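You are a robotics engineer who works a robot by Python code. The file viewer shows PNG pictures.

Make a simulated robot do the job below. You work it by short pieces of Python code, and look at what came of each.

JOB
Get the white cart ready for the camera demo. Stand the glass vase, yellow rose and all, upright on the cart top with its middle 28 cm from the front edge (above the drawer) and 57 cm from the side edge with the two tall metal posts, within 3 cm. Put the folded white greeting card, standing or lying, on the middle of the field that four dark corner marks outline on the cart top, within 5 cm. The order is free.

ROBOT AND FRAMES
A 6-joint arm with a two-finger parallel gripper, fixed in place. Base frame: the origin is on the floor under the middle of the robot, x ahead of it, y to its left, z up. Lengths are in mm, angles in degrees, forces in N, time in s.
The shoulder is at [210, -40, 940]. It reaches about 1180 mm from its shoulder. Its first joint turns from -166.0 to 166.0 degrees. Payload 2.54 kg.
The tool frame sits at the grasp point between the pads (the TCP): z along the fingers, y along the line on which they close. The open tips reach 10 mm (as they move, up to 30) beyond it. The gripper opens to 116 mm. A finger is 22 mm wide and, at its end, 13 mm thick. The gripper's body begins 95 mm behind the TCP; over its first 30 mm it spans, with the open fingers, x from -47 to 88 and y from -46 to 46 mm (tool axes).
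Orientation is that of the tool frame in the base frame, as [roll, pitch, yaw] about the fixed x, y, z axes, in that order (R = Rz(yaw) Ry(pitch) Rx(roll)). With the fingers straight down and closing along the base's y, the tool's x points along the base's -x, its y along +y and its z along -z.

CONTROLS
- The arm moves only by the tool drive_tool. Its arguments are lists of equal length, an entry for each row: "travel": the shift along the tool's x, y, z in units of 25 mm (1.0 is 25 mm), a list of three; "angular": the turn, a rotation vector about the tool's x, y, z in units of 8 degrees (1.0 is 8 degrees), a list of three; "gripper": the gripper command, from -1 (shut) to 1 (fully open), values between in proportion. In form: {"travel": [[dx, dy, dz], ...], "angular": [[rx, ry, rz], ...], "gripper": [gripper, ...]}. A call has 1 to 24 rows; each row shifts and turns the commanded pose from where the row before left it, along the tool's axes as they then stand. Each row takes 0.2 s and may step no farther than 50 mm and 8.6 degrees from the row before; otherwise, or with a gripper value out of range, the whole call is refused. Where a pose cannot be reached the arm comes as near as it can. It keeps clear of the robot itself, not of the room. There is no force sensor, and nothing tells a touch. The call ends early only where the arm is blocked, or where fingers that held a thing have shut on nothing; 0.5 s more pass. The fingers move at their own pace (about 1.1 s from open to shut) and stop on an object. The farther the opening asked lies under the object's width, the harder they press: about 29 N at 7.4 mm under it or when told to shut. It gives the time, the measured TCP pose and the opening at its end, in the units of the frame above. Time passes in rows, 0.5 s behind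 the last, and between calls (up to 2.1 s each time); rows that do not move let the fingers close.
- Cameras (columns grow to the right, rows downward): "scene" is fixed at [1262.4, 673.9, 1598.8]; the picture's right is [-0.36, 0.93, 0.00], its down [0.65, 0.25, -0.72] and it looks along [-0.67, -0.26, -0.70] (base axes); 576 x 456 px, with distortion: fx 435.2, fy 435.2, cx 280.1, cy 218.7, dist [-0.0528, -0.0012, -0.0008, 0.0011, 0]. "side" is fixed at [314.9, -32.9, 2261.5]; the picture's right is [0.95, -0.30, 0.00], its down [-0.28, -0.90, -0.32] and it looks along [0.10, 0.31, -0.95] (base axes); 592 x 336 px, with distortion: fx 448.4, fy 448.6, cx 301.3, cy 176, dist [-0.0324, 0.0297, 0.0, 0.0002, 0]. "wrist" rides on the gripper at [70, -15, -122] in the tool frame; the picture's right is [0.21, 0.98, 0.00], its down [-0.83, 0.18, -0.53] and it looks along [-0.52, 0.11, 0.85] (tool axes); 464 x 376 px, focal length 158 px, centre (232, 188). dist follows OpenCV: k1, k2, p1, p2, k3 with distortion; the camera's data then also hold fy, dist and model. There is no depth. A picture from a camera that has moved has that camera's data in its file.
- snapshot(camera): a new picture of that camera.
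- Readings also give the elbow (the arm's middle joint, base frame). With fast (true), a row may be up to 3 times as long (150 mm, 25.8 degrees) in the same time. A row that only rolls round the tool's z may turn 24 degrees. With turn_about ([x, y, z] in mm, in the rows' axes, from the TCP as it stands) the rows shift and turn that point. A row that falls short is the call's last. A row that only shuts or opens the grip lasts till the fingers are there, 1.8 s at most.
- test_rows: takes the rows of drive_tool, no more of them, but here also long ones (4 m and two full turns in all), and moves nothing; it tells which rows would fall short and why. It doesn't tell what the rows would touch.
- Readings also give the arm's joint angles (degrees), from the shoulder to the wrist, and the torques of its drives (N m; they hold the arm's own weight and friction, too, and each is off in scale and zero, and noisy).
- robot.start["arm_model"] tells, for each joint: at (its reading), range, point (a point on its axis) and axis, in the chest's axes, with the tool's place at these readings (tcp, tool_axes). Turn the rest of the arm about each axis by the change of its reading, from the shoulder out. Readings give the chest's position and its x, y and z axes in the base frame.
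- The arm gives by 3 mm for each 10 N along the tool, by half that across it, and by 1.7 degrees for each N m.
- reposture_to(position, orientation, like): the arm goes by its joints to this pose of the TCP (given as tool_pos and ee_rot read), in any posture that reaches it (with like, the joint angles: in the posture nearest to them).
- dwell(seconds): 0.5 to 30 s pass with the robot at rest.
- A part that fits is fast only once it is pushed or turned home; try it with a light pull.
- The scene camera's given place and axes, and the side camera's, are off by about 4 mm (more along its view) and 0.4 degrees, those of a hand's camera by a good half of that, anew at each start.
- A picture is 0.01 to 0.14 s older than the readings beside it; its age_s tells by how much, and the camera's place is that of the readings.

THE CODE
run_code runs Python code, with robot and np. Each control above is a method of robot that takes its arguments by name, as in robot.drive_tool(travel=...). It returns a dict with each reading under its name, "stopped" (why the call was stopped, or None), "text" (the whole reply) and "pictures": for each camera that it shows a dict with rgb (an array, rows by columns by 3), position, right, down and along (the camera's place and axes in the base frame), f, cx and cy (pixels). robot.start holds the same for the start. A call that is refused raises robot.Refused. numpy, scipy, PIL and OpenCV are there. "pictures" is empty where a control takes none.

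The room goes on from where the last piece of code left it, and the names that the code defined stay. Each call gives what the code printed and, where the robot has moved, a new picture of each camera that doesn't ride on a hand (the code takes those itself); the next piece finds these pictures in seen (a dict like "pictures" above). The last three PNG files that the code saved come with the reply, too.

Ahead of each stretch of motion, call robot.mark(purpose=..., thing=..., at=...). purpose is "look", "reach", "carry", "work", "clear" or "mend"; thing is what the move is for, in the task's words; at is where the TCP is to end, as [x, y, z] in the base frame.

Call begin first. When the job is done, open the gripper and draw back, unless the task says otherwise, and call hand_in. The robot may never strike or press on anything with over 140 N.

Request:
begin()

```text
The code runs in /workdir/runs/start0.
clock: 0.0
tool_pos: [248.1, 387.0, 1182.2]
ee_rot: [179.9, 0.0, -179.8]
width: 115.5
joint angles: [-85.2, -8.3, 0.0, 83.1, 0.0, 89.9, 85.1]
joint torques: [-0.86, -9.85, 0.85, -17.59, 0.03, 0.01, 0.08]
elbow: [203.7, -103.1, 1380.4]
chest position: [209.7, 0.3, 940.4]
chest axes: [[1.0, 0.0004, -0.0005], [-0.0004, 1.0, -0.0005], [0.0005, 0.0005, 1.0]]
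at 0 s; pictures: scene, side
```

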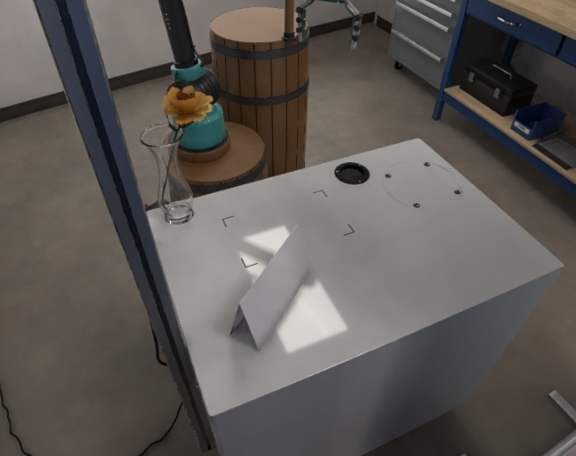

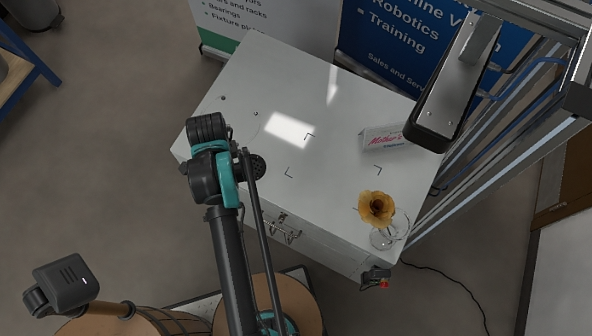

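```python
import cv2, json
from PIL import Image
s=robot.start
for k,v in s.items():
    if k!='pictures': print(k, v)
for n,p in s['pictures'].items():
    print(n,{k:(v if k!='rgb' else v.shape) for k,v in p.items()})
def save(p,name,sc=3,box=None,gain=1):
    im=p['rgb'] if isinstance(p,dict) else p
    if box: im=im[box[1]:box[3],box[0]:box[2]]
    im=cv2.resize(im,None,fx=sc,fy=sc,interpolation=cv2.INTER_CUBIC)
    im=np.clip(im.astype(float)*gain,0,255).astype(np.uint8)
    Image.fromarray(im).save(name)
w=robot.snapshot(camera='wrist')
print(w['text'])
save(s['pictures']['scene'],'a.png',2.5,gain=1.3);save(s['pictures']['side'],'b.png',2.5,gain=1.4);save(w['pictures']['wrist'],'c.png',2.5)
```

```text
stopped None
text clock: 0.0
tool_pos: [248.1, 387.0, 1182.2]
ee_rot: [179.9, 0.0, -179.8]
width: 115.5
joint angles: [-85.2, -8.3, 0.0, 83.1, 0.0, 89.9, 85.1]
joint torques: [-0.86, -9.85, 0.85, -17.59, 0.03, 0.01, 0.08]
elbow: [203.7, -103.1, 1380.4]
chest position: [209.7, 0.3, 940.4]
chest axes: [[1.0, 0.0004, -0.0005], [-0.0004, 1.0, -0.0005], [0.0005, 0.0005, 1.0]]
clock 0.0
tool_pos [248.1, 387.0, 1182.2]
ee_rot [179.9, 0.0, -179.8]
width 115.5
joint angles [-85.2, -8.3, 0.0, 83.1, 0.0, 89.9, 85.1]
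joint torques [-0.86, -9.85, 0.85, -17.59, 0.03, 0.01, 0.08]
elbow [203.7, -103.1, 1380.4]
chest position [209.7, 0.3, 940.4]
chest axes [[1.0, 0.0004, -0.0005], [-0.0004, 1.0, -0.0005], [0.0005, 0.0005, 1.0]]
arm_model {'at': [-85.17, -8.27, 0.0, 83.09, 0.04, 89.92, 85.12], 'range': [[-164.0, 164.0], [-52.0, 84.0], [0.0, 0.0], [28.0, 167.0], [-164.0, 164.0], [-115.0, 115.0], [-172.0, 172.0]], 'point': [[-0.4, -40.4, -159.2], [-0.4, -40.5, 0.8], [-2.1, -59.7, 132.9], [-6.0, -104.5, 441.3], [27.0, 286.0, 489.0], [35.4, 385.7, 489.1], [35.4, 385.8, 424.1]], 'axis': [[0.0005, 0.0005, -1.0], [0.0, 0.0, 0.0], [0.0, 0.0, 0.0], [0.0, 0.0, 0.0], [0.0842, 0.9965, 0.0005], [-0.9965, 0.0842, 0.0002], [-0.0001, 0.0019, -1.0]], 'slides': [False, False, False, False, False, False, False], 'tcp': [35.4, 386.1, 244.1], 'tool_axes': [[-1.0, -0.0009, 0.0001], [-0.0009, 1.0, 0.0019], [-0.0001, 0.0019, -1.0]]}
scene {'position': array([1262.4,  673.9, 1598.8]), 'right': array([-0.3638,  0.9315,  0.    ]), 'down': array([ 0.6479,  0.253 , -0.7184]), 'along': array([-0.6692, -0.2613, -0.6956]), 'f': 435.2, 'cx': 280.1, 'cy': 218.7, 'fy': 435.2, 'dist': array([-0.0528, -0.0012, -0.0008,  0.0011,  0.    ]), 'model': 'radial', 'age_s': 0.037, 'rgb': (456, 576, 3)}
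wrist {'position': array([ 176.7,  372.3, 1303.7]), 'right': array([-2.146e-01,  9.767e-01, -2.000e-04]), 'down': array([0.8257, 0.1814, 0.5341]), 'along': array([ 0.5218,  0.1144, -0.8454]), 'f': 158.2, 'cx': 232.0, 'cy': 188.0, 'age_s': 0.042, 'rgb': (376, 464, 3)}
side {'position': array([ 314.9,  -32.9, 2261.5]), 'right': array([ 0.9543, -0.2989,  0.    ]), 'down': array([-0.2829, -0.9033, -0.3225]), 'along': array([ 0.0964,  0.3077, -0.9466]), 'f': 448.4, 'cx': 301.3, 'cy': 176.0, 'fy': 448.6, 'dist': array([-0.0324,  0.0297,  0.    ,  0.0002,  0.    ]), 'model': 'radial', 'age_s': 0.049, 'rgb': (336, 592, 3)}
taken
at 0 s; pictures: a.png, b.png, c.png
```

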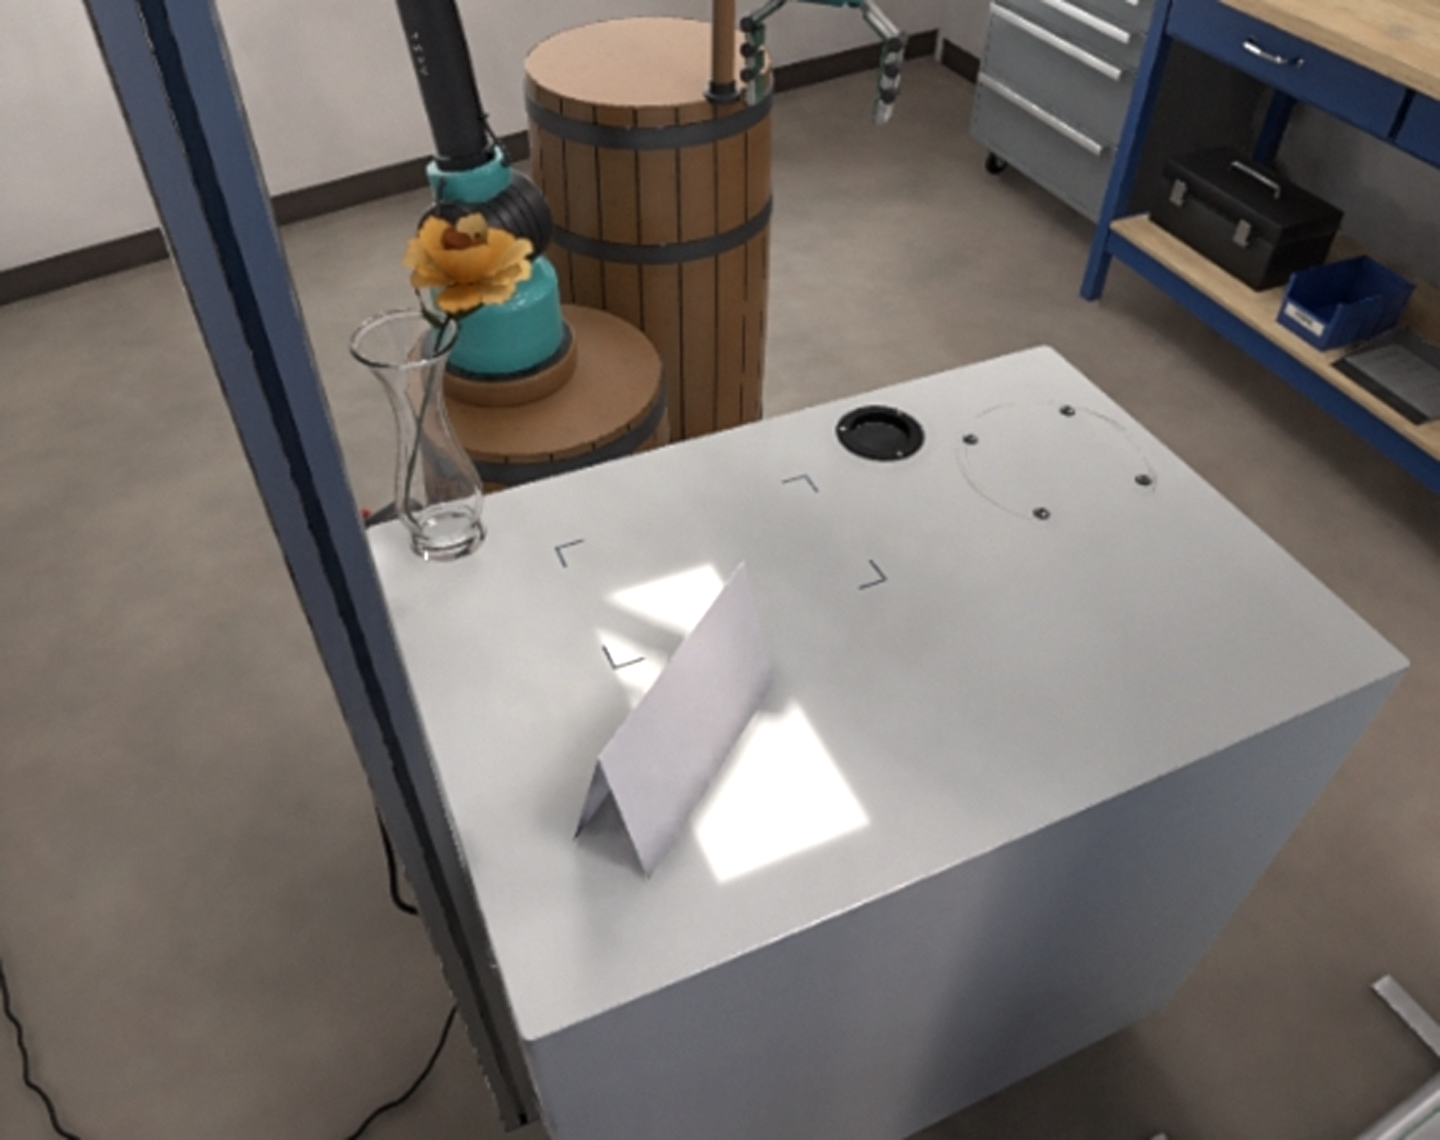

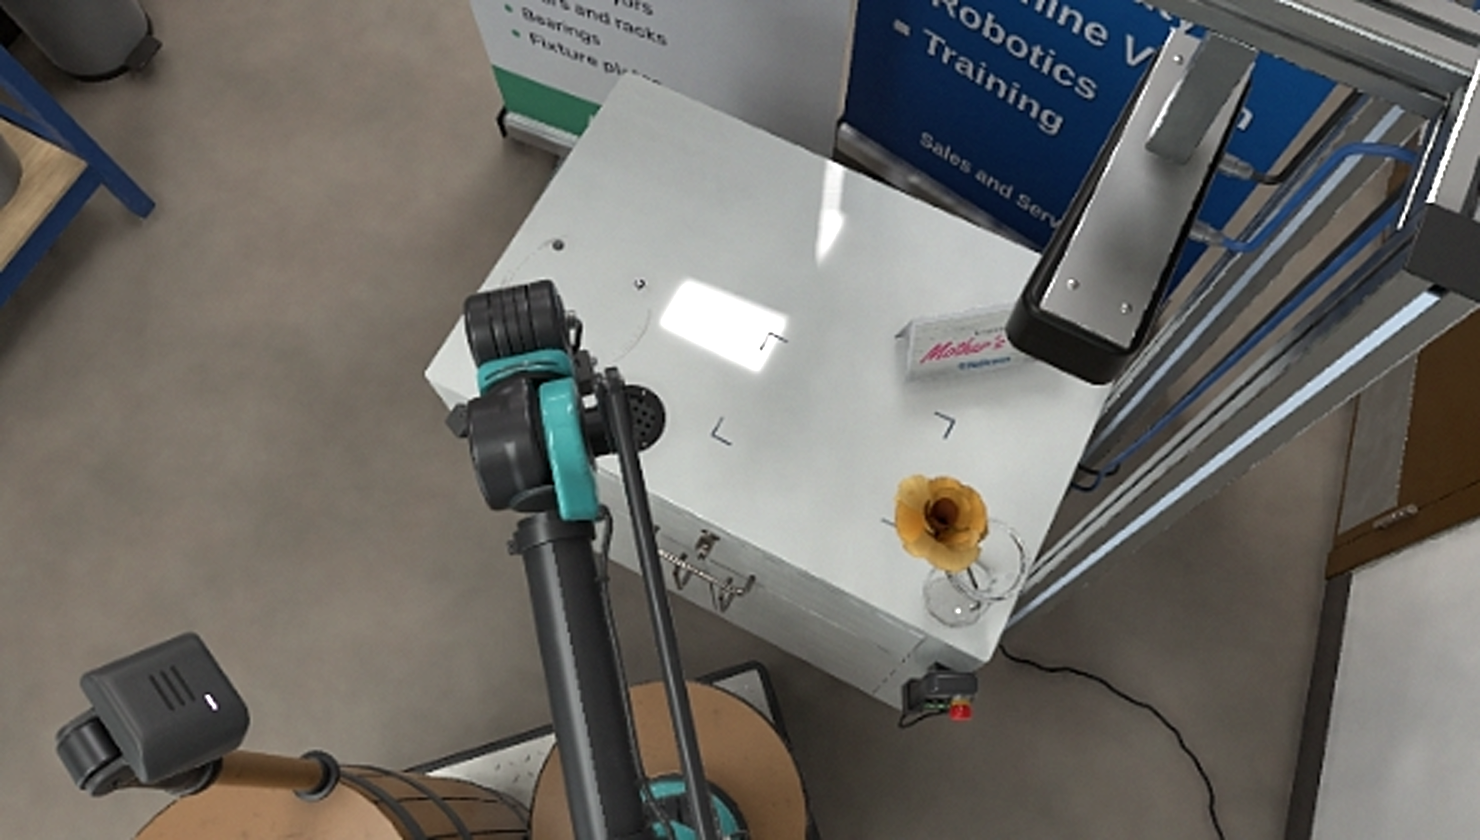

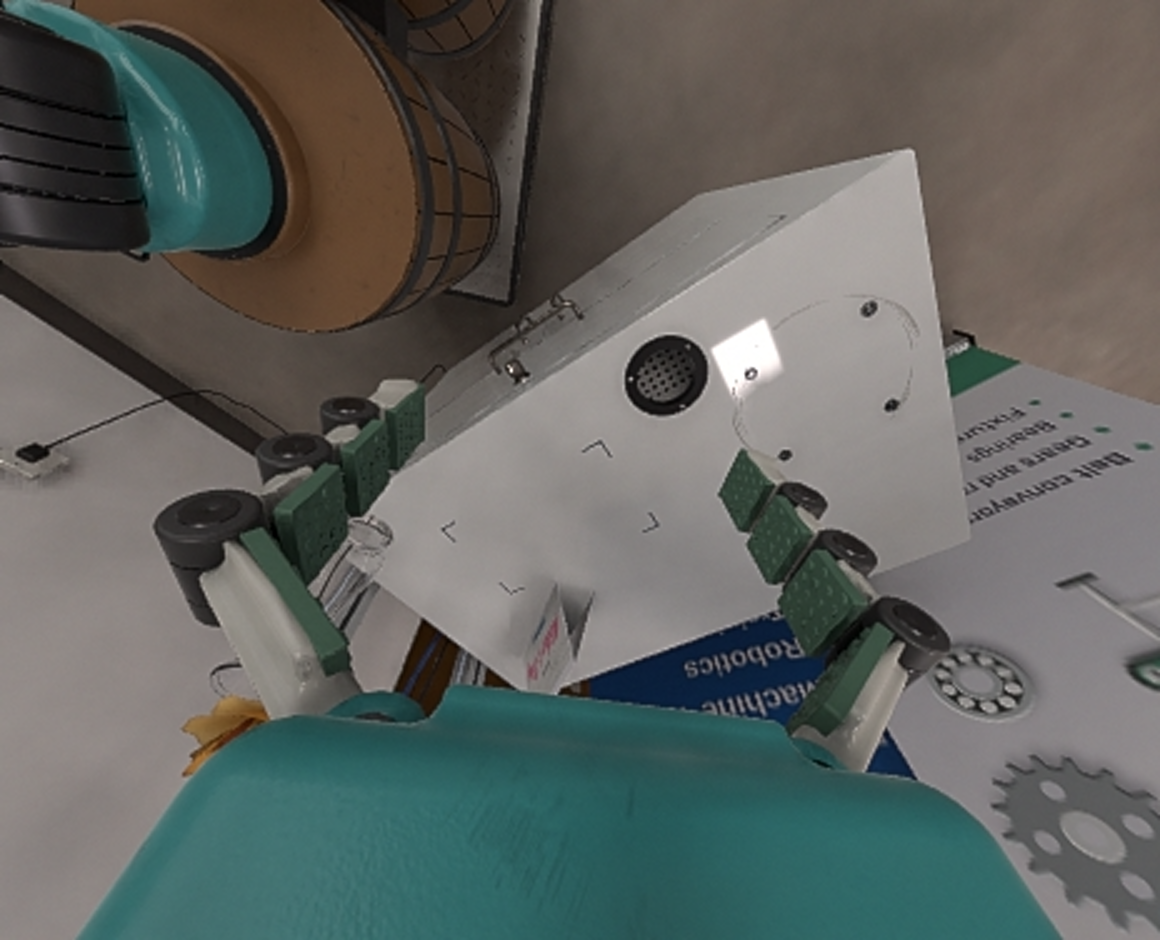

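```python
def snap(cam,n=6):
    ps=[robot.snapshot(camera=cam)['pictures'][cam] for i in range(n)]
    p=dict(ps[-1]); p['rgb']=np.mean([q['rgb'].astype(float) for q in ps],0).round().astype(np.uint8); return p
P0={c:snap(c) for c in ['scene','side','wrist']}
print(robot.snapshot(camera='wrist')['text'])
def KD(p):
    K=np.array([[p['f'],0,p['cx']],[0,p.get('fy',p['f']),p['cy']],[0,0,1]]);return K,np.array(p.get('dist',np.zeros(5)),float)
def Rc(p): return np.array([p['right'],p['down'],p['along']],float)
def ray(p,uv):
    K,D=KD(p)
    x=cv2.undistortPoints(np.array([[uv]],float),K,D)[0,0]
    d=Rc(p).T@np.array([x[0],x[1],1]);return np.array(p['position'],float),d/np.linalg.norm(d)
def proj(p,X):
    K,D=KD(p);X=np.atleast_2d(np.array(X,float))
    Y=(X-p['position'])@Rc(p).T
    return cv2.projectPoints(Y,np.zeros(3),np.zeros(3),K,D)[0][:,0]
def tri(obs):
    A=np.zeros((3,3));b=np.zeros(3)
    for p,uv in obs:
        o,d=ray(p,uv);M=np.eye(3)-np.outer(d,d);A+=M;b+=M@o
    X=np.linalg.solve(A,b)
    return X.round(1),[(proj(p,X)[0]-uv).round(1).tolist() for p,uv in obs]
def onz(p,uv,z):
    o,d=ray(p,uv);return o+d*(z-o[2])/d[2]
def zoom(p,box,sc,name,gain=1.3,step=10,pts=None):
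    im=p['rgb'][box[1]:box[3],box[0]:box[2]]
    im=cv2.resize(im,None,fx=sc,fy=sc,interpolation=cv2.INTER_CUBIC)
    im=np.ascontiguousarray(np.clip(im.astype(float)*gain,0,255).astype(np.uint8))
    for u in range(-(-box[0]//step)*step,box[2],step):
        x=int((u-box[0]+.5)*sc); cv2.line(im,(x,0),(x,8),(255,0,0),1); cv2.putText(im,str(u),(x-12,20),0,0.4,(255,0,0),1)
    for v in range(-(-box[1]//step)*step,box[3],step):
        y=int((v-box[1]+.5)*sc); cv2.line(im,(0,y),(8,y),(255,0,0),1); cv2.putText(im,str(v),(10,y+4),0,0.4,(255,0,0),1)
    if pts is not None:
        for u,v in pts:
            cv2.circle(im,(int((u-box[0]+.5)*sc),int((v-box[1]+.5)*sc)),2,(0,255,0),-1)
    Image.fromarray(im).save(name)
f=lambda u,v:((u+.5)/2.5-.5,(v+.5)/2.5-.5)
S,D_,W=P0['scene'],P0['side'],P0['wrist']
feat={
'FL':[(S,f(1046,344)),(D_,f(425,374)),(W,f(914,149))],
'BL':[(S,f(1411,661)),(D_,f(628,73)),(W,f(970,539))],
'm_fl':[(S,f(805,476)),(D_,f(712,434)),(W,f(601,441))],
'm_bl':[(S,f(885,579)),(D_,f(768,334)),(W,f(658,523))],
'm_br':[(S,f(615,667)),(D_,f(954,420)),(W,f(511,593))],
'm_fr':[(S,f(556,548)),(W,f(442,530))],
's1':[(S,f(1143,480)),(D_,f(558,244)),(W,f(891,405))],
's2':[(S,f(1042,513)),(D_,f(640,284)),(W,f(785,455))],
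'cardtop':[(S,f(743,563)),(D_,f(914,320)),(W,f(556,584))],
}
for k,o in feat.items(): print(k,*tri(o))
zoom(S,(120,70,250,240),6,'a.png');zoom(D_,(330,100,450,280),6,'b.png',1.5);zoom(S,(210,170,370,360),6,'c.png',1.2)
```

```text
taken
FL [ 58.8 653.9 851.4] [[-1.6, 0.8], [-0.5, -0.7], [1.3, -0.3]]
BL [ 451.  1044.   849.5] [[-2.5, 1.1], [-0.6, -0.7], [0.7, 0.4]]
m_fl [405.9 452.3 852.3] [[-1.8, 0.3], [-0.7, -0.2], [0.9, 0.3]]
m_bl [521.8 569.  850.2] [[-2.1, 0.5], [-0.5, -0.1], [1.0, 0.3]]
m_br [718.1 374.1 853.6] [[-2.3, 0.5], [-1.3, 0.0], [0.6, 0.5]]
m_fr [598.2 257.7 854.4] [[-1.3, -0.5], [1.0, -0.2]]
s1 [281.  789.9 850.9] [[-1.6, 0.9], [-0.2, -0.0], [1.7, 0.2]]
s2 [374.2 695.7 851.5] [[-2.1, 0.8], [-0.5, -0.4], [1.1, 0.3]]
cardtop [652.4 463.  932.9] [[-4.9, 7.8], [-10.0, 12.6], [6.2, 13.1]]
at 0 s; pictures: a.png, b.png, c.png
```

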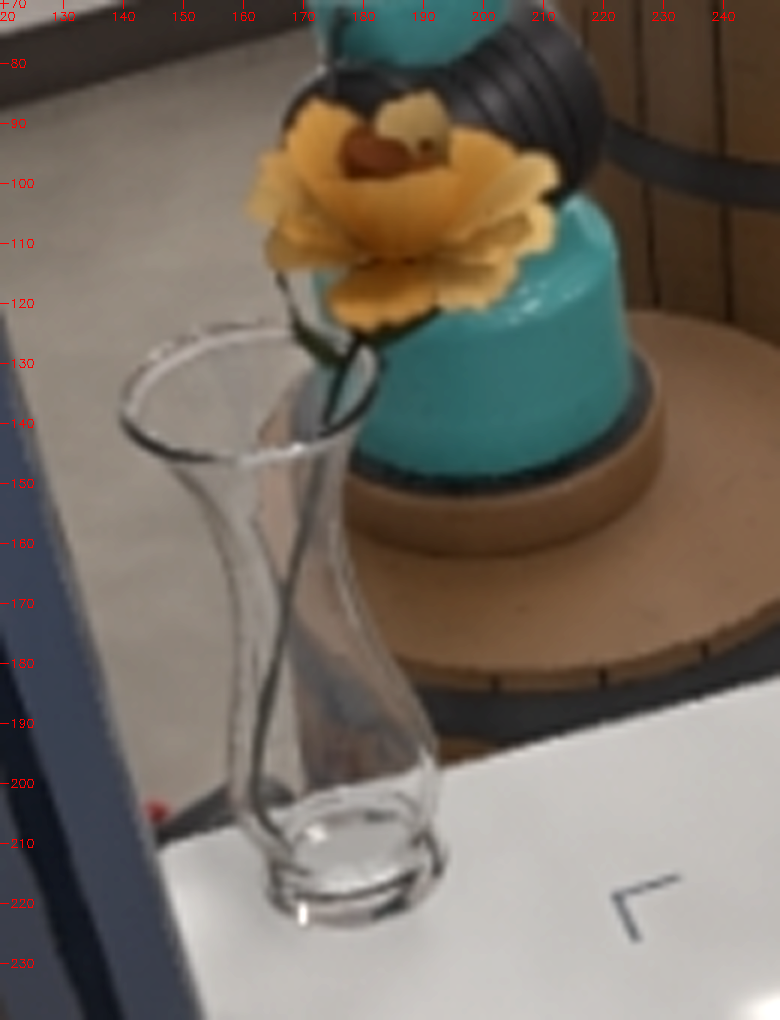

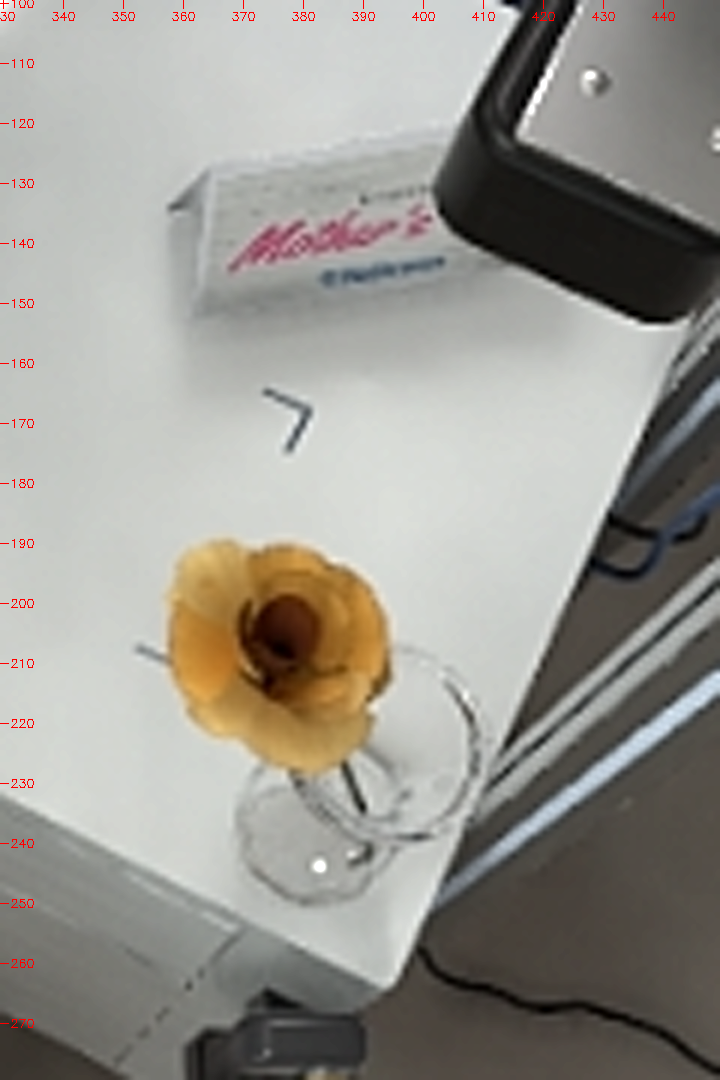

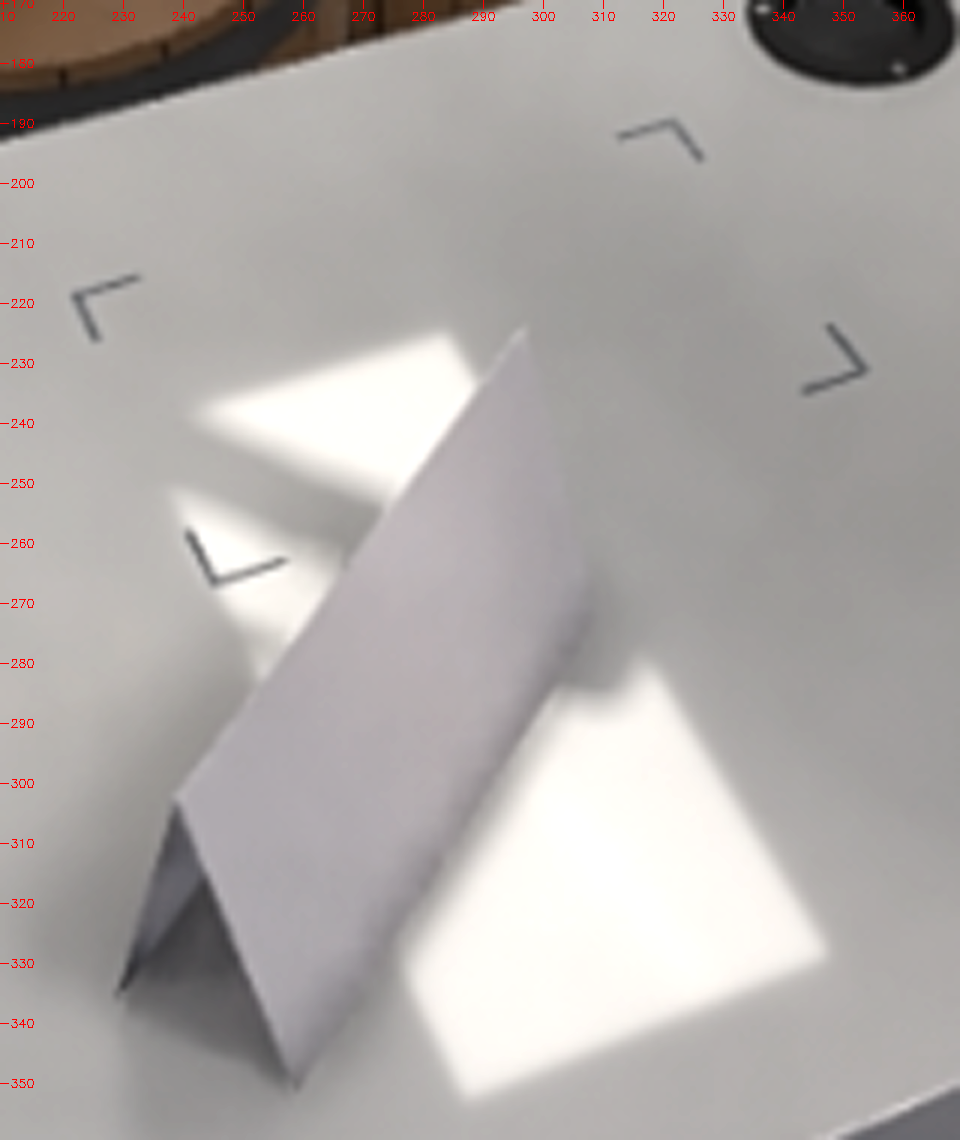

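```python
zoom(W,(120,160,290,290),7,'a.png',1.4);zoom(D_,(160,20,340,200),6,'b.png',1.3);zoom(D_,(380,0,592,280),4,'c.png',1.6)
```

```text
at 0 s; pictures: a.png, b.png, c.png
```

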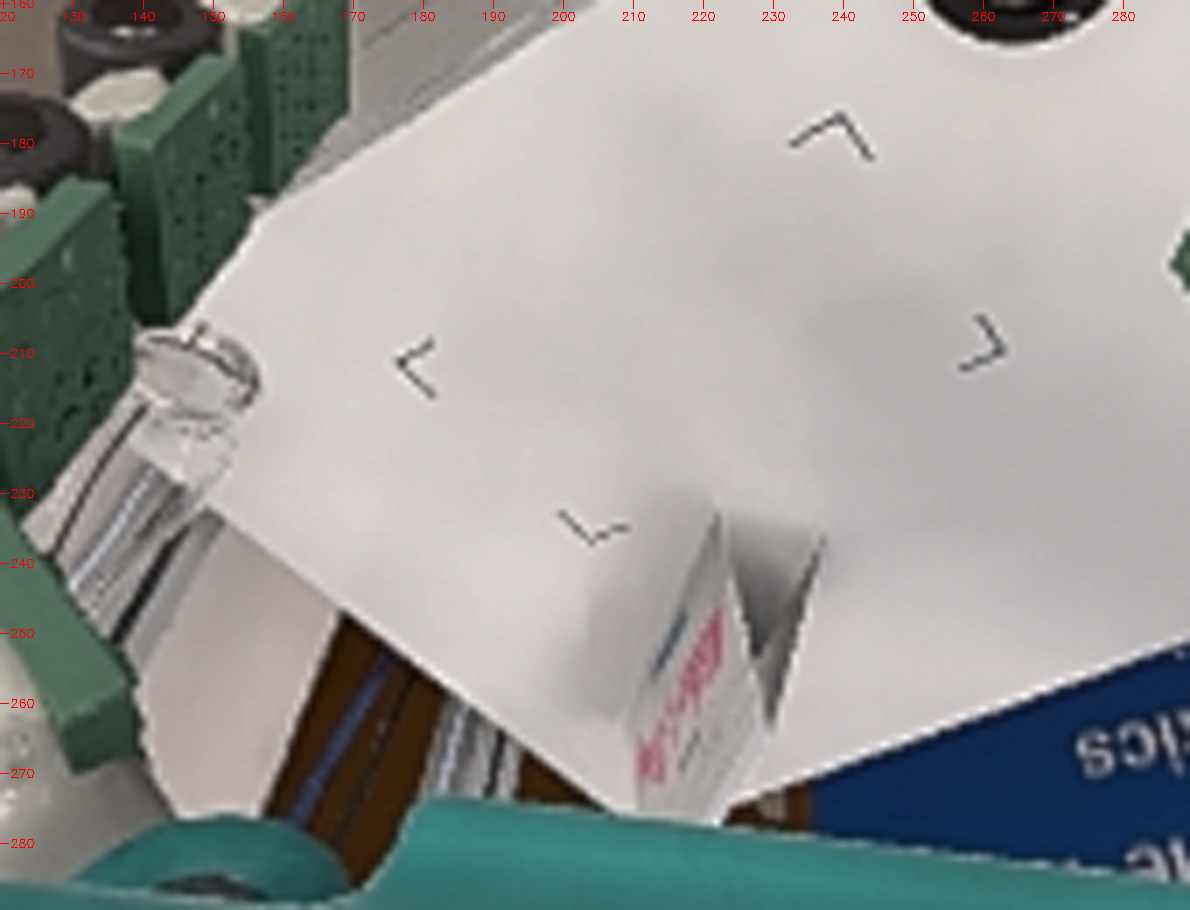

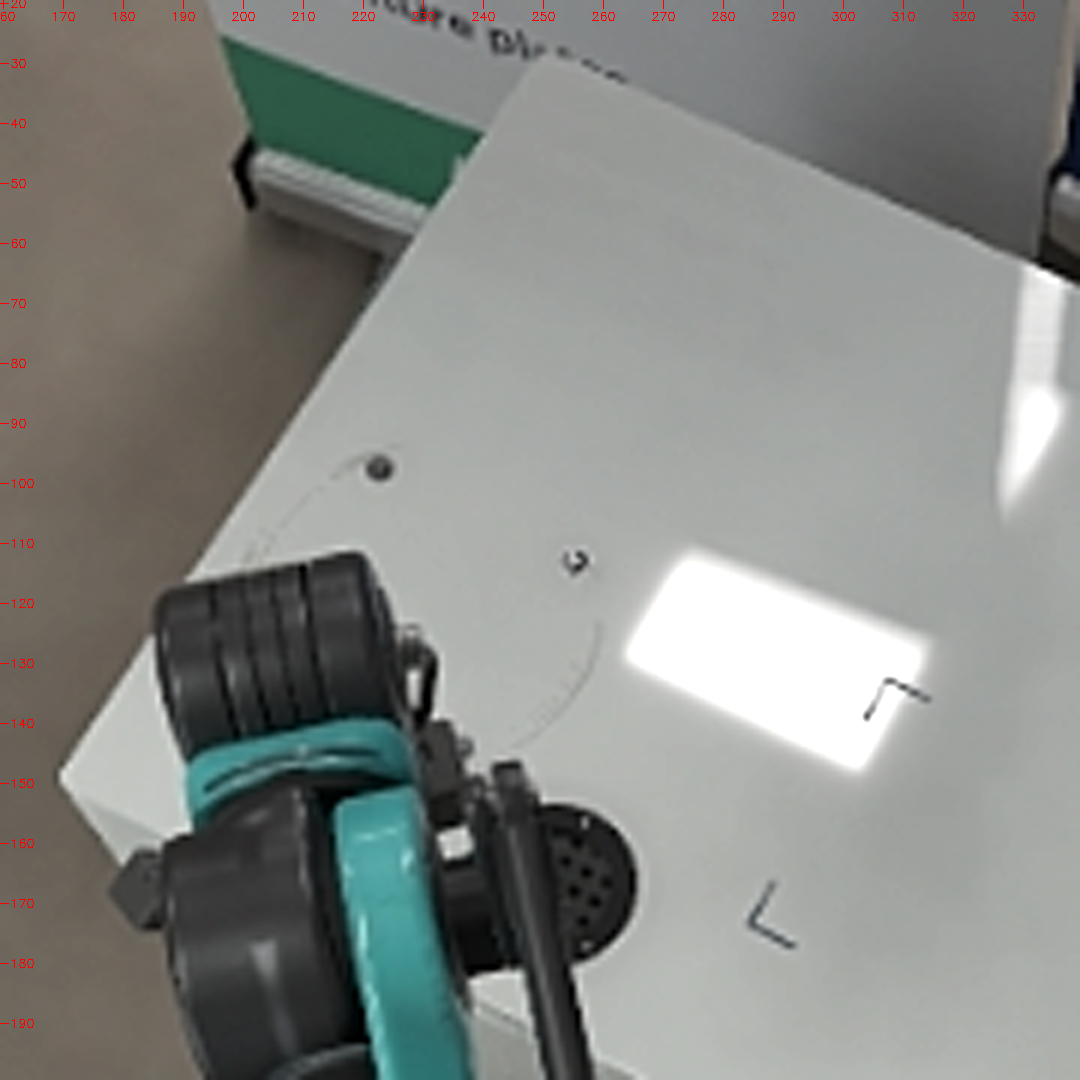

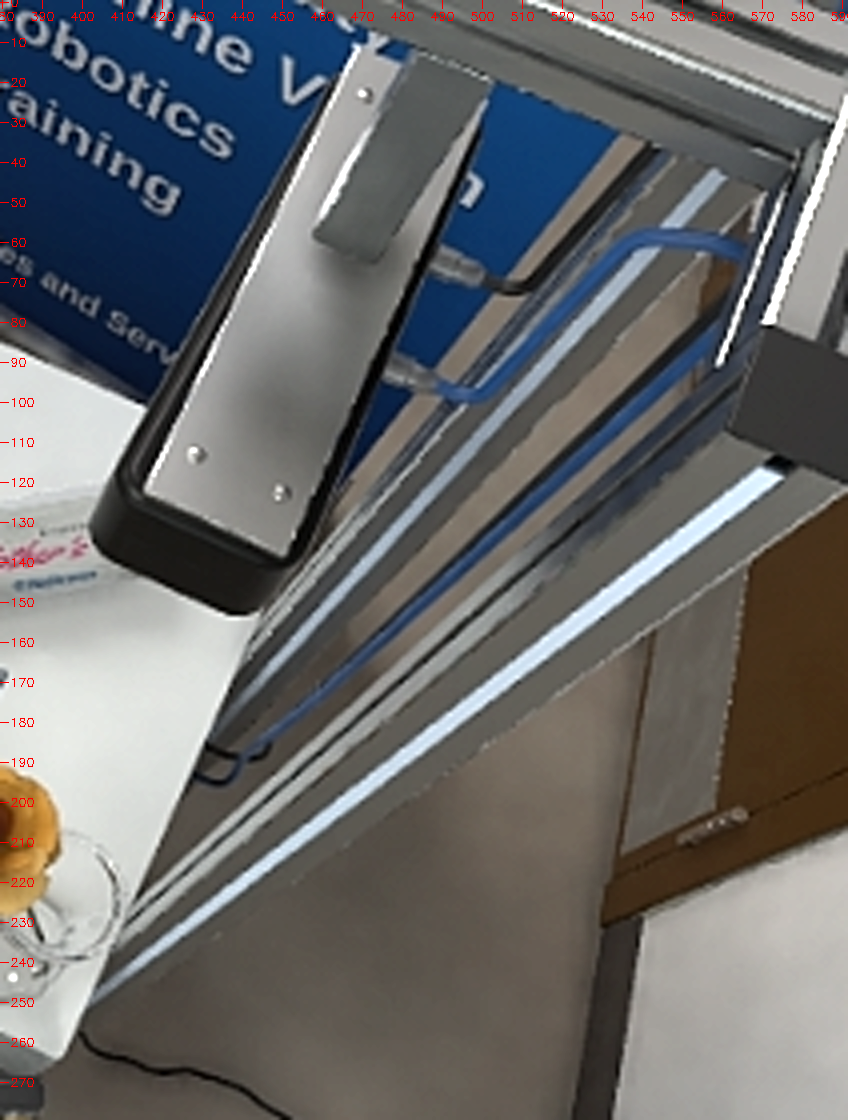

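```python
from scipy.optimize import least_squares
from scipy.spatial.transform import Rotation as Rot
def zp(box,sc): return lambda x,y:(box[0]+x/sc-.5,box[1]+y/sc-.5)
zS=zp((210,170),6);zW=zp((120,160),7);zD=zp((160,20),6);zD2=zp((330,100),6);zS2=zp((120,70),6)
obs={
'FL':{'scene':f(1046,344),'side':zD(57,775),'wrist':f(914,149)},
'BL':{'scene':f(1411,661),'side':zD(545,52),'wrist':f(970,539)},
'm_fl':{'scene':zS(673,121),'side':zD(750,922),'wrist':zW(840,115)},
'm_bl':{'scene':zS(866,370),'side':zD(888,680),'wrist':zW(1004,350)},
'm_br':{'scene':zS(216,583),'side':zD2(310,410),'wrist':zW(592,543)},
'm_fr':{'scene':zS(75,296),'wrist':zW(398,361)},
's1':{'scene':f(1143,480),'side':zD(379,468),'wrist':f(891,405)},
's2':{'scene':f(1042,513),'side':zD(575,560),'wrist':f(785,455)},
's3':{'scene':f(1067,411),'wrist':f(869,308)},
's4':{'scene':f(970,439),'wrist':f(751,373)},
'FR':{'side':zD2(390,992)},
'BR':{'scene':f(527,1041)},
}
free={'ct':{'scene':zS(526,324),'side':zD2(209,168),'wrist':zW(771,733)}}
cams=['scene','side','wrist']
def adj(p,d):
    q=dict(p);R=Rot.from_rotvec(np.radians(d[3:])).as_matrix()
    q['position']=np.array(p['position'])+d[:3]
    for k in['right','down','along']:q[k]=R@p[k]
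    return q
names=list(obs)
x0=np.r_[np.zeros(18),851,np.concatenate([onz(P0[list(obs[n])[0]],list(obs[n].values())[0],851)[:2] for n in names]),[690,490,950]]
def res(x):
    C={c:adj(P0[c],x[6*i:6*i+6]) for i,c in enumerate(cams)}
    r=[x[:18]/np.array([3,3,3,.3,.3,.3]*2+[2,2,2,.25,.25,.25])]
    for j,n in enumerate(names):
        X=np.r_[x[19+2*j:21+2*j],x[18]]
        for c,uv in obs[n].items(): r.append((proj(C[c],X)[0]-uv)/(0.7 if n.isupper() else 0.3))
    for c,uv in free['ct'].items(): r.append((proj(C[c],x[-3:])[0]-uv)/0.7)
    return np.concatenate(r)
sol=least_squares(res,x0);x=sol.x
print(x[:18].round(2).reshape(3,6),x[18],sol.cost,np.sqrt(np.diag(np.linalg.inv(sol.jac.T@sol.jac)))[18:23])
C={c:adj(P0[c],x[6*i:6*i+6]) for i,c in enumerate(cams)};dC={c:x[6*i:6*i+6].copy() for i,c in enumerate(cams)}
ZT=x[18];pt={n:x[19+2*j:21+2*j] for j,n in enumerate(names)}
for n in pt:print(n,pt[n].round(1))
print('ct',x[-3:])
for a,b in[('FR','FL'),('BR','BL'),('FR','BR'),('FL','BL'),('m_fr','m_fl'),('m_fr','m_br')]:
    d=pt[b]-pt[a];print(a,b,np.linalg.norm(d).round(1),np.degrees(np.arctan2(d[1],d[0])).round(2))
print('card feet',[onz(C['scene'],zS(*u),ZT).round(1) for u in[(117,997),(294,1092),(592,610)]],[onz(C['side'],zD2(*u),ZT).round(1) for u in[(167,210),(195,316)]],[onz(C['wrist'],zW(*u),ZT).round(1) for u in[(722,510),(824,535)]])
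print('card top2',onz(C['scene'],zS(177,797),x[-1]))
print('rim',tri([(C['scene'],zS2(250,394)),(C['side'],zD2(386,742))]))
print('foot',onz(C['scene'],zS2(357,878),ZT),onz(C['wrist'],zW(197,365),ZT))
print('rose',tri([(C['scene'],zS2(385,160)),(C['side'],zD2(287,628))]))
```

```text
[[ 2.6  -1.87 -0.23  0.02 -0.05  0.26]
 [-0.7   0.52 -1.98 -0.02  0.05  0.03]
 [-0.84  0.6   0.98  0.08  0.01  0.16]] 850.9195136067274 5.854193301496382 [3.16228132 3.06452149 2.97729018 2.95610145 3.68132319]
FL [ 57.3 652.4]
BL [ 448.6 1043. ]
m_fl [405.5 450.2]
m_bl [523.1 568.4]
m_br [719.1 373.3]
m_fr [601.1 255. ]
s1 [279.3 787.4]
s2 [372.7 694.6]
s3 [186.  694.2]
s4 [279.6 601.2]
FR [646.2  59.4]
BR [1039.4  455.5]
ct [677.46511275 476.01690766 985.09603251]
FR FL 835.7 134.8
BR BL 833.2 135.16
FR BR 558.1 45.21
FL BL 552.8 44.95
m_fr m_fl 276.4 135.06
m_fr m_br 167.1 45.07
card feet [array([887.9, 416.1, 850.9]), array([897.7, 482.8, 850.9]), array([679.5, 506.6, 850.9])] [array([684.4, 510.8, 850.9]), array([677.5, 444.8, 850.9])] [array([675.2, 445.1, 850.9]), array([683.2, 508.8, 850.9])]
card top2 [891.79413837 449.43724947 985.09603251]
rim (array([ 629. ,  147.9, 1085.3]), [[-0.0, 0.0], [-0.0, 0.0]])
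foot [631.62607189 150.29216564 850.91951361] [626.30234224 150.17144761 850.91951361]
rose (array([ 586.5,  193. , 1164. ]), [[0.6, -0.1], [0.4, 0.3]])
at 0 s; pictures: none, as the robot has not moved
```

```python
U=np.array([-1,1,0])/2**.5;V=np.array([1,1,0])/2**.5
# edges by subpixel search
def edge(p,a,b,n=25,rng=3):
    g=p['rgb'].astype(float).mean(2);out=[]
    from scipy.ndimage import map_coordinates
    for t in np.linspace(0,1,n):
        X=a+(b-a)*t;uv=proj(p,X)[0];d=proj(p,X+(b-a)*.01)[0]-uv;d/=np.linalg.norm(d);nn=np.array([-d[1],d[0]])
        ss=np.arange(-rng,rng+.01,.1);q=uv+ss[:,None]*nn
        I=map_coordinates(g,[q[:,1],q[:,0]],order=3);G=np.abs(np.gradient(I));k=G.argmax()
        out.append(onz(p,q[k],ZT))
    return np.array(out)
O=np.r_[pt['FR'],ZT]
cw=lambda u,v,z=0:O+u*U+v*V+[0,0,z]
wc=lambda X:np.stack([(X-O)@U,(X-O)@V,(X-O)[...,2]],-1)
for nm,c,a,b,ax in[('front','scene',cw(150,0),cw(800,0),1),('front','side',cw(120,0),cw(450,0),1),('side','side',cw(0,160),cw(0,330),0),('side','wrist',cw(0,170),cw(0,400),0),('side','scene',cw(0,480),cw(0,540),0),('left','scene',cw(835,30),cw(835,520),0),('back','scene',cw(30,555),cw(800,555),1)]:
    e=wc(edge(C[c],a,b));print(nm,c,np.median(e[:,ax]).round(1),e[::4,ax].round(1))
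vc=np.array([629,149.])
def prof(p,uv):
    o,d=ray(p,uv);t=((vc-o[:2])@d[:2])/(d[:2]@d[:2]);X=o+t*d
    n=np.array([-d[1],d[0]]);n/=np.linalg.norm(n)
    return round(X[2]-ZT),round((X[:2]-vc)@n,1)
print([prof(C['scene'],zS2(*u)) for u in[(120,410),(185,490),(217,550),(232,620),(230,700),(228,770),(245,840),(267,895)]])
print([prof(C['scene'],zS2(*u)) for u in[(382,370),(352,450),(347,520),(365,590),(405,670),(437,750),(437,810),(447,860)]])
# posts: points in side picture, on plane u=0 and u=-45
zP=zp((380,0),4)
def onu(p,uv,u):
    o,d=ray(p,uv);t=(u-(o-O)@U)/(d@U);return wc(o+t*d).round()
for q in[(135,905),(400,650),(700,385),(730,430),(400,715),(500,740),(848,490),(765,323),(250,630),(600,215),(500,470),(750,200)]:
    print(q,onu(C['side'],zP(*q),0),onu(C['side'],zP(*q),-45))
for q in [(200,0),(365,530),(500,950),(85,0),(300,600)]: print(q,onu(C['scene'],f(*q),0),onu(C['scene'],f(*q),-45))
zoom(S,(280,0,380,60),10,'a.png',1.6)
zoom(W,(50,130,400,320),4,'b.png',1.5,20,pts=proj(C['wrist'],[[248.1+dx,387+dy,1182.2-dz] for dx in(-11,11) for dy in(-57.7,57.7) for dz in(10,0,-10,-20)]))
```

```text
front scene 1.4 [2.1 0.9 1.4 2.7 2.8 1.  1.5]
front side -0.7 [-0.7 -0.4 -0.1 -0.7 -0.7 -1.4 -1.1]
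side side -0.4 [-0.4 -0.7 -0.4 -0.4 -0.7 -0.4 -0.1]
side wrist -0.1 [ 0.5  1.1 -0.1 -0.7 -0.1  0.6 -0.1]
side scene -0.9 [-1.2 -1.2 -0.5 -1.  -0.8 -0.7 -2.2]
left scene 835.4 [836.4 835.9 835.5 835.4 835.1 835.1 834.7]
back scene 559.3 [558.9 559.5 559.9 559.9 559.1 559.2 559.4]
[(239, np.float64(45.6)), (201, np.float64(30.5)), (172, np.float64(24.5)), (140, np.float64(25.2)), (103, np.float64(33.1)), (70, np.float64(40.4)), (32, np.float64(40.8)), (0, np.float64(37.8))]
[(237, np.float64(-46.3)), (205, np.float64(-30.6)), (175, np.float64(-24.0)), (142, np.float64(-25.5)), (101, np.float64(-34.7)), (58, np.float64(-41.3)), (27, np.float64(-36.9)), (-2, np.float64(-37.1))]
(135, 905) [  0. 133.  25.] [ -45.  248. -341.]
(400, 650) [ -0. 144. 571.] [-45. 261. 349.]
(700, 385) [  0. 133. 860.] [-45. 247. 714.]
(730, 430) [  0.  88. 903.] [-45. 190. 768.]
(400, 715) [ -0.  84. 626.] [-45. 186. 419.]
(500, 740) [ -0.  11. 791.] [-45.  94. 627.]
(848, 490) [ -0.  13. 997.] [-45.  95. 888.]
(765, 323) [  0. 134. 899.] [-45. 249. 763.]
(250, 630) [  0. 418. -28.] [ -45.  609. -409.]
(600, 215) [ -0. 399. 613.] [-45. 584. 403.]
(500, 470) [ -0. 227. 624.] [-45. 366. 416.]
(750, 200) [ -0. 234. 838.] [-45. 376. 687.]
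(200, 0) [  -0. 1655.  965.] [  -45. -6388. -1261.]
(365, 530) [-0. 91. 74.] [ -45. 8090. 6986.]
(500, 950) [  0. 660. 336.] [ -45. 2822. 4558.]
(85, 0) [ -0. 920. 761.] [-45. 416. 628.]
(300, 600) [ -0. 920. 794.] [-45. 418. 321.]
at 0 s; pictures: a.png, b.png
```

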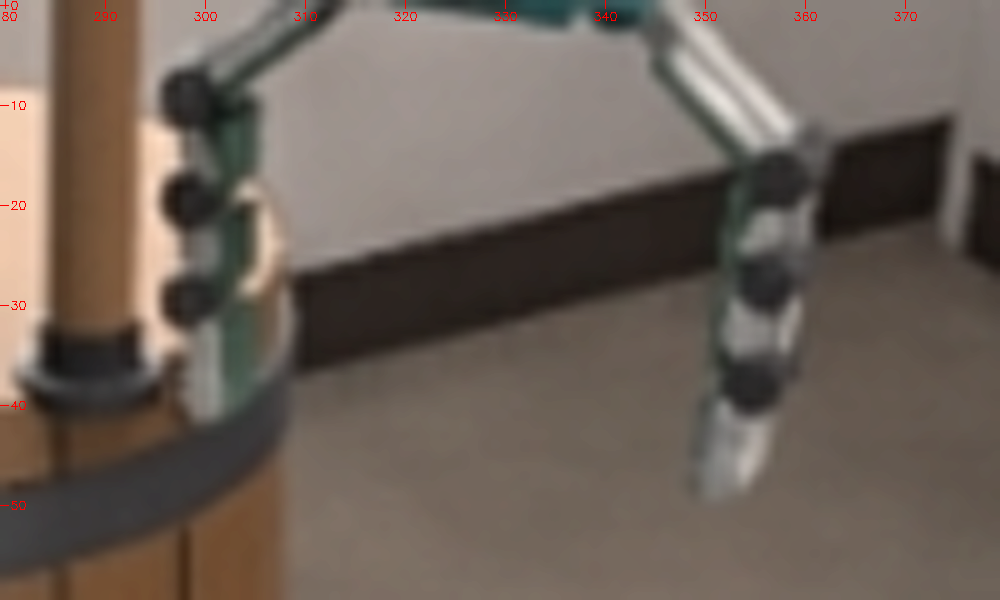

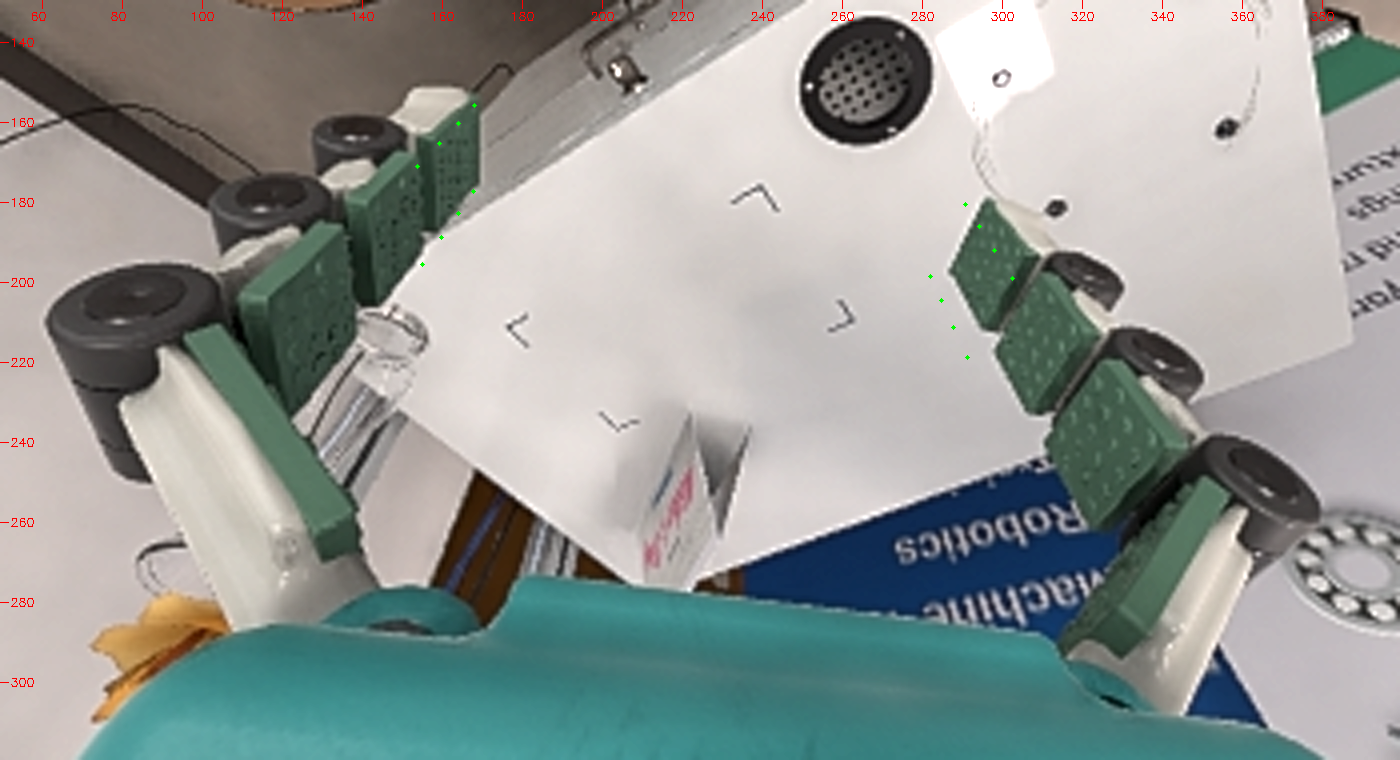

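```python
print('estop',tri([(C['scene'],zS2(157,810)),(C['side'],f(961,712))]))
am=s['arm_model'];q0=np.array(am['at']);PT=np.array(am['point']);AX=np.array(am['axis'])
AX[1]=AX[5];AX[3]=-AX[5]
CH=np.array([210,0,940.]);TA=np.array(am['tool_axes']).T;RNG=np.array(am['range'])
def fk(q,full=False):
    R=np.eye(3);t=np.zeros(3);pts=[]
    for i in range(7):
        pts.append(R@PT[i]+t+CH)
        if i==2: continue
        Ri=Rot.from_rotvec(AX[i]/np.linalg.norm(AX[i])*np.radians(q[i]-q0[i])).as_matrix()
        t=t+R@(PT[i]-Ri@PT[i]);R=R@Ri
    p=R@np.array(am['tcp'])+t+CH
    return (p,R@TA,np.array(pts)) if full else (p,R@TA)
J=[0,1,3,4,5,6]
def ik(p,R,qs):
    def r(y):
        q=np.zeros(7);q[J]=y;a,B=fk(q);return np.r_[a-p,300*Rot.from_matrix(B@R.T).as_rotvec()]
    so=least_squares(r,np.array(qs)[J]);q=np.zeros(7);q[J]=so.x;return q,so.cost
def RH(head,pitch):
    h,t=np.radians([head,pitch]);z=np.array([np.cos(h)*np.cos(t),np.sin(h)*np.cos(t),-np.sin(t)]);y=np.array([-np.sin(h),np.cos(h),0]);return np.c_[np.cross(y,z),y,z]
np.set_printoptions(suppress=True,linewidth=150)
print(fk(q0))
VT=cw(570,280);print('vase target',VT)
FC=np.r_[np.mean([pt[k] for k in['m_fl','m_bl','m_br','m_fr']],0),ZT];print('field',FC)
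for head in(45,55,65,75):
  for pitch in(0,10,20):
    R=RH(head,pitch);G=np.r_[vc,ZT+160]
    print(head,pitch)
    for nm,p in[('pre',G-90*R[:,2]),('g',G),('put',VT+[0,0,160])]:
        q,c=ik(p,R,[0,10,0,45,-40,-60,40] if nm!='put' else [-70,20,0,60,0,-40,0]);print('   ',nm,q.round(0),round(c,2),fk(q,1)[2][5].round())
```

```text
estop (array([598.9,  16.4, 816.2]), [[-1.2, 0.2], [-0.9, -0.5]])
(array([ 245.4,  386.1, 1184.1]), array([[-1.    , -0.0009, -0.0001],
       [-0.0009,  1.    ,  0.0019],
       [ 0.0001,  0.0019, -1.    ]]))
vase target [441.09879458 660.44119367 850.91951361]
field [562.21542736 411.71039902 850.91951361]
45 0
    pre [ 15. -22.   0.  20. -66. -71.  37.] 0.0 [ 392.  -88. 1011.]
    g [ -4. -11.   0.  27. -47. -63.  26.] 0.0 [ 456.  -24. 1011.]
    put [-84.  23.   0.  65.  47. -59. -28.] 0.0 [ 268.  487. 1011.]
45 10
    pre [ 13. -32.   0.  24. -79. -59.  54.] 0.0 [ 396.  -84. 1069.]
    g [ -4. -17.   0.  29. -58. -49.  38.] 0.0 [ 458.  -22. 1053.]
    put [-83.  19.   0.  67.  56. -48. -37.] 0.0 [ 270.  490. 1053.]
45 20
    pre [ 10. -36.   0.  29. -95. -50.  72.] 0.0 [ 406.  -74. 1125.]
    g [ -6. -21.   0.  33. -74. -38.  54.] 0.0 [ 466.  -14. 1095.]
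    put [-83.  17.   0.  69.  71. -38. -51.] 0.0 [ 278.  498. 1095.]
55 0
    pre [ 21. -12.   0.  26. -78. -81.  36.] 0.0 [ 437. -125. 1011.]
    g [  2.  -6.   0.  31. -62. -72.  31.] 0.0 [ 488.  -52. 1011.]
    put [-80.  21.   0.  62.  31. -54. -19.] 0.0 [ 301.  460. 1011.]
55 10
    pre [ 19. -21.   0.  29. -87. -72.  50.] 0.0 [ 440. -121. 1069.]
    g [  2. -12.   0.  33. -72. -60.  42.] 0.0 [ 491.  -49. 1053.]
    put [-79.  17.   0.  63.  39. -41. -27.] 0.0 [ 303.  463. 1053.]
55 20
    pre [ 16. -26.   0.  34. -99. -64.  64.] 0.0 [ 448. -109. 1125.]
    g [ -0. -16.   0.  36. -84. -50.  55.] 0.0 [ 497.  -40. 1095.]
    put [-79.  15.   0.  66.  53. -28. -41.] 0.0 [ 309.  472. 1095.]
65 0
    pre [ 22.  -3.   0.  34. -88. -88.  35.] 0.0 [ 487. -155. 1011.]
    g [  6.  -1.   0.  36. -74. -79.  34.] 0.0 [ 525.  -73. 1011.]
    put [-75.  19.   0.  60.  13. -51.  -8.] 0.0 [ 338.  438. 1011.]
65 10
    pre [ 21. -11.   0.  36. -95. -80.  47.] 0.0 [ 490. -150. 1069.]
    g [  5.  -6.   0.  38. -82. -69.  43.] 0.0 [ 527.  -70. 1053.]
    put [-75.  16.   0.  62.  17. -36. -12.] 0.0 [ 339.  442. 1053.]
65 20
    pre [  18.  -17.    0.   40. -103.  -74.   58.] 0.0 [ 496. -136. 1125.]
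    g [  3. -11.   0.  40. -92. -61.  54.] 0.0 [ 532.  -60. 1095.]
    put [-75.  13.   0.  65.  26. -22. -21.] 0.0 [ 344.  452. 1095.]
75 0
    pre [ 22.   5.   0.  41. -96. -94.  35.] 0.0 [ 542. -175. 1011.]
    g [  8.   5.   0.  41. -84. -86.  35.] 0.0 [ 566.  -88. 1011.]
    put [-70.  19.   0.  60.  -6. -51.   4.] 0.0 [ 378.  424. 1011.]
75 10
    pre [  21.   -3.    0.   43. -101.  -87.   44.] 0.0 [ 544. -170. 1069.]
    g [  7.  -1.   0.  43. -91. -77.  43.] 0.0 [ 566.  -84. 1053.]
    put [-70.  15.   0.  61.  -8. -36.   6.] 0.0 [ 379.  427. 1053.]
75 20
    pre [  19.   -9.    0.   46. -108.  -81.   54.] 0.0 [ 547. -155. 1125.]
    g [  5.  -5.   0.  45. -99. -70.  52.] 0.0 [ 569.  -73. 1095.]
    put [-70.  13.   0.  64. -13. -20.  11.] 0.0 [ 381.  438. 1095.]
at 0 s; pictures: none, as the robot has not moved
```

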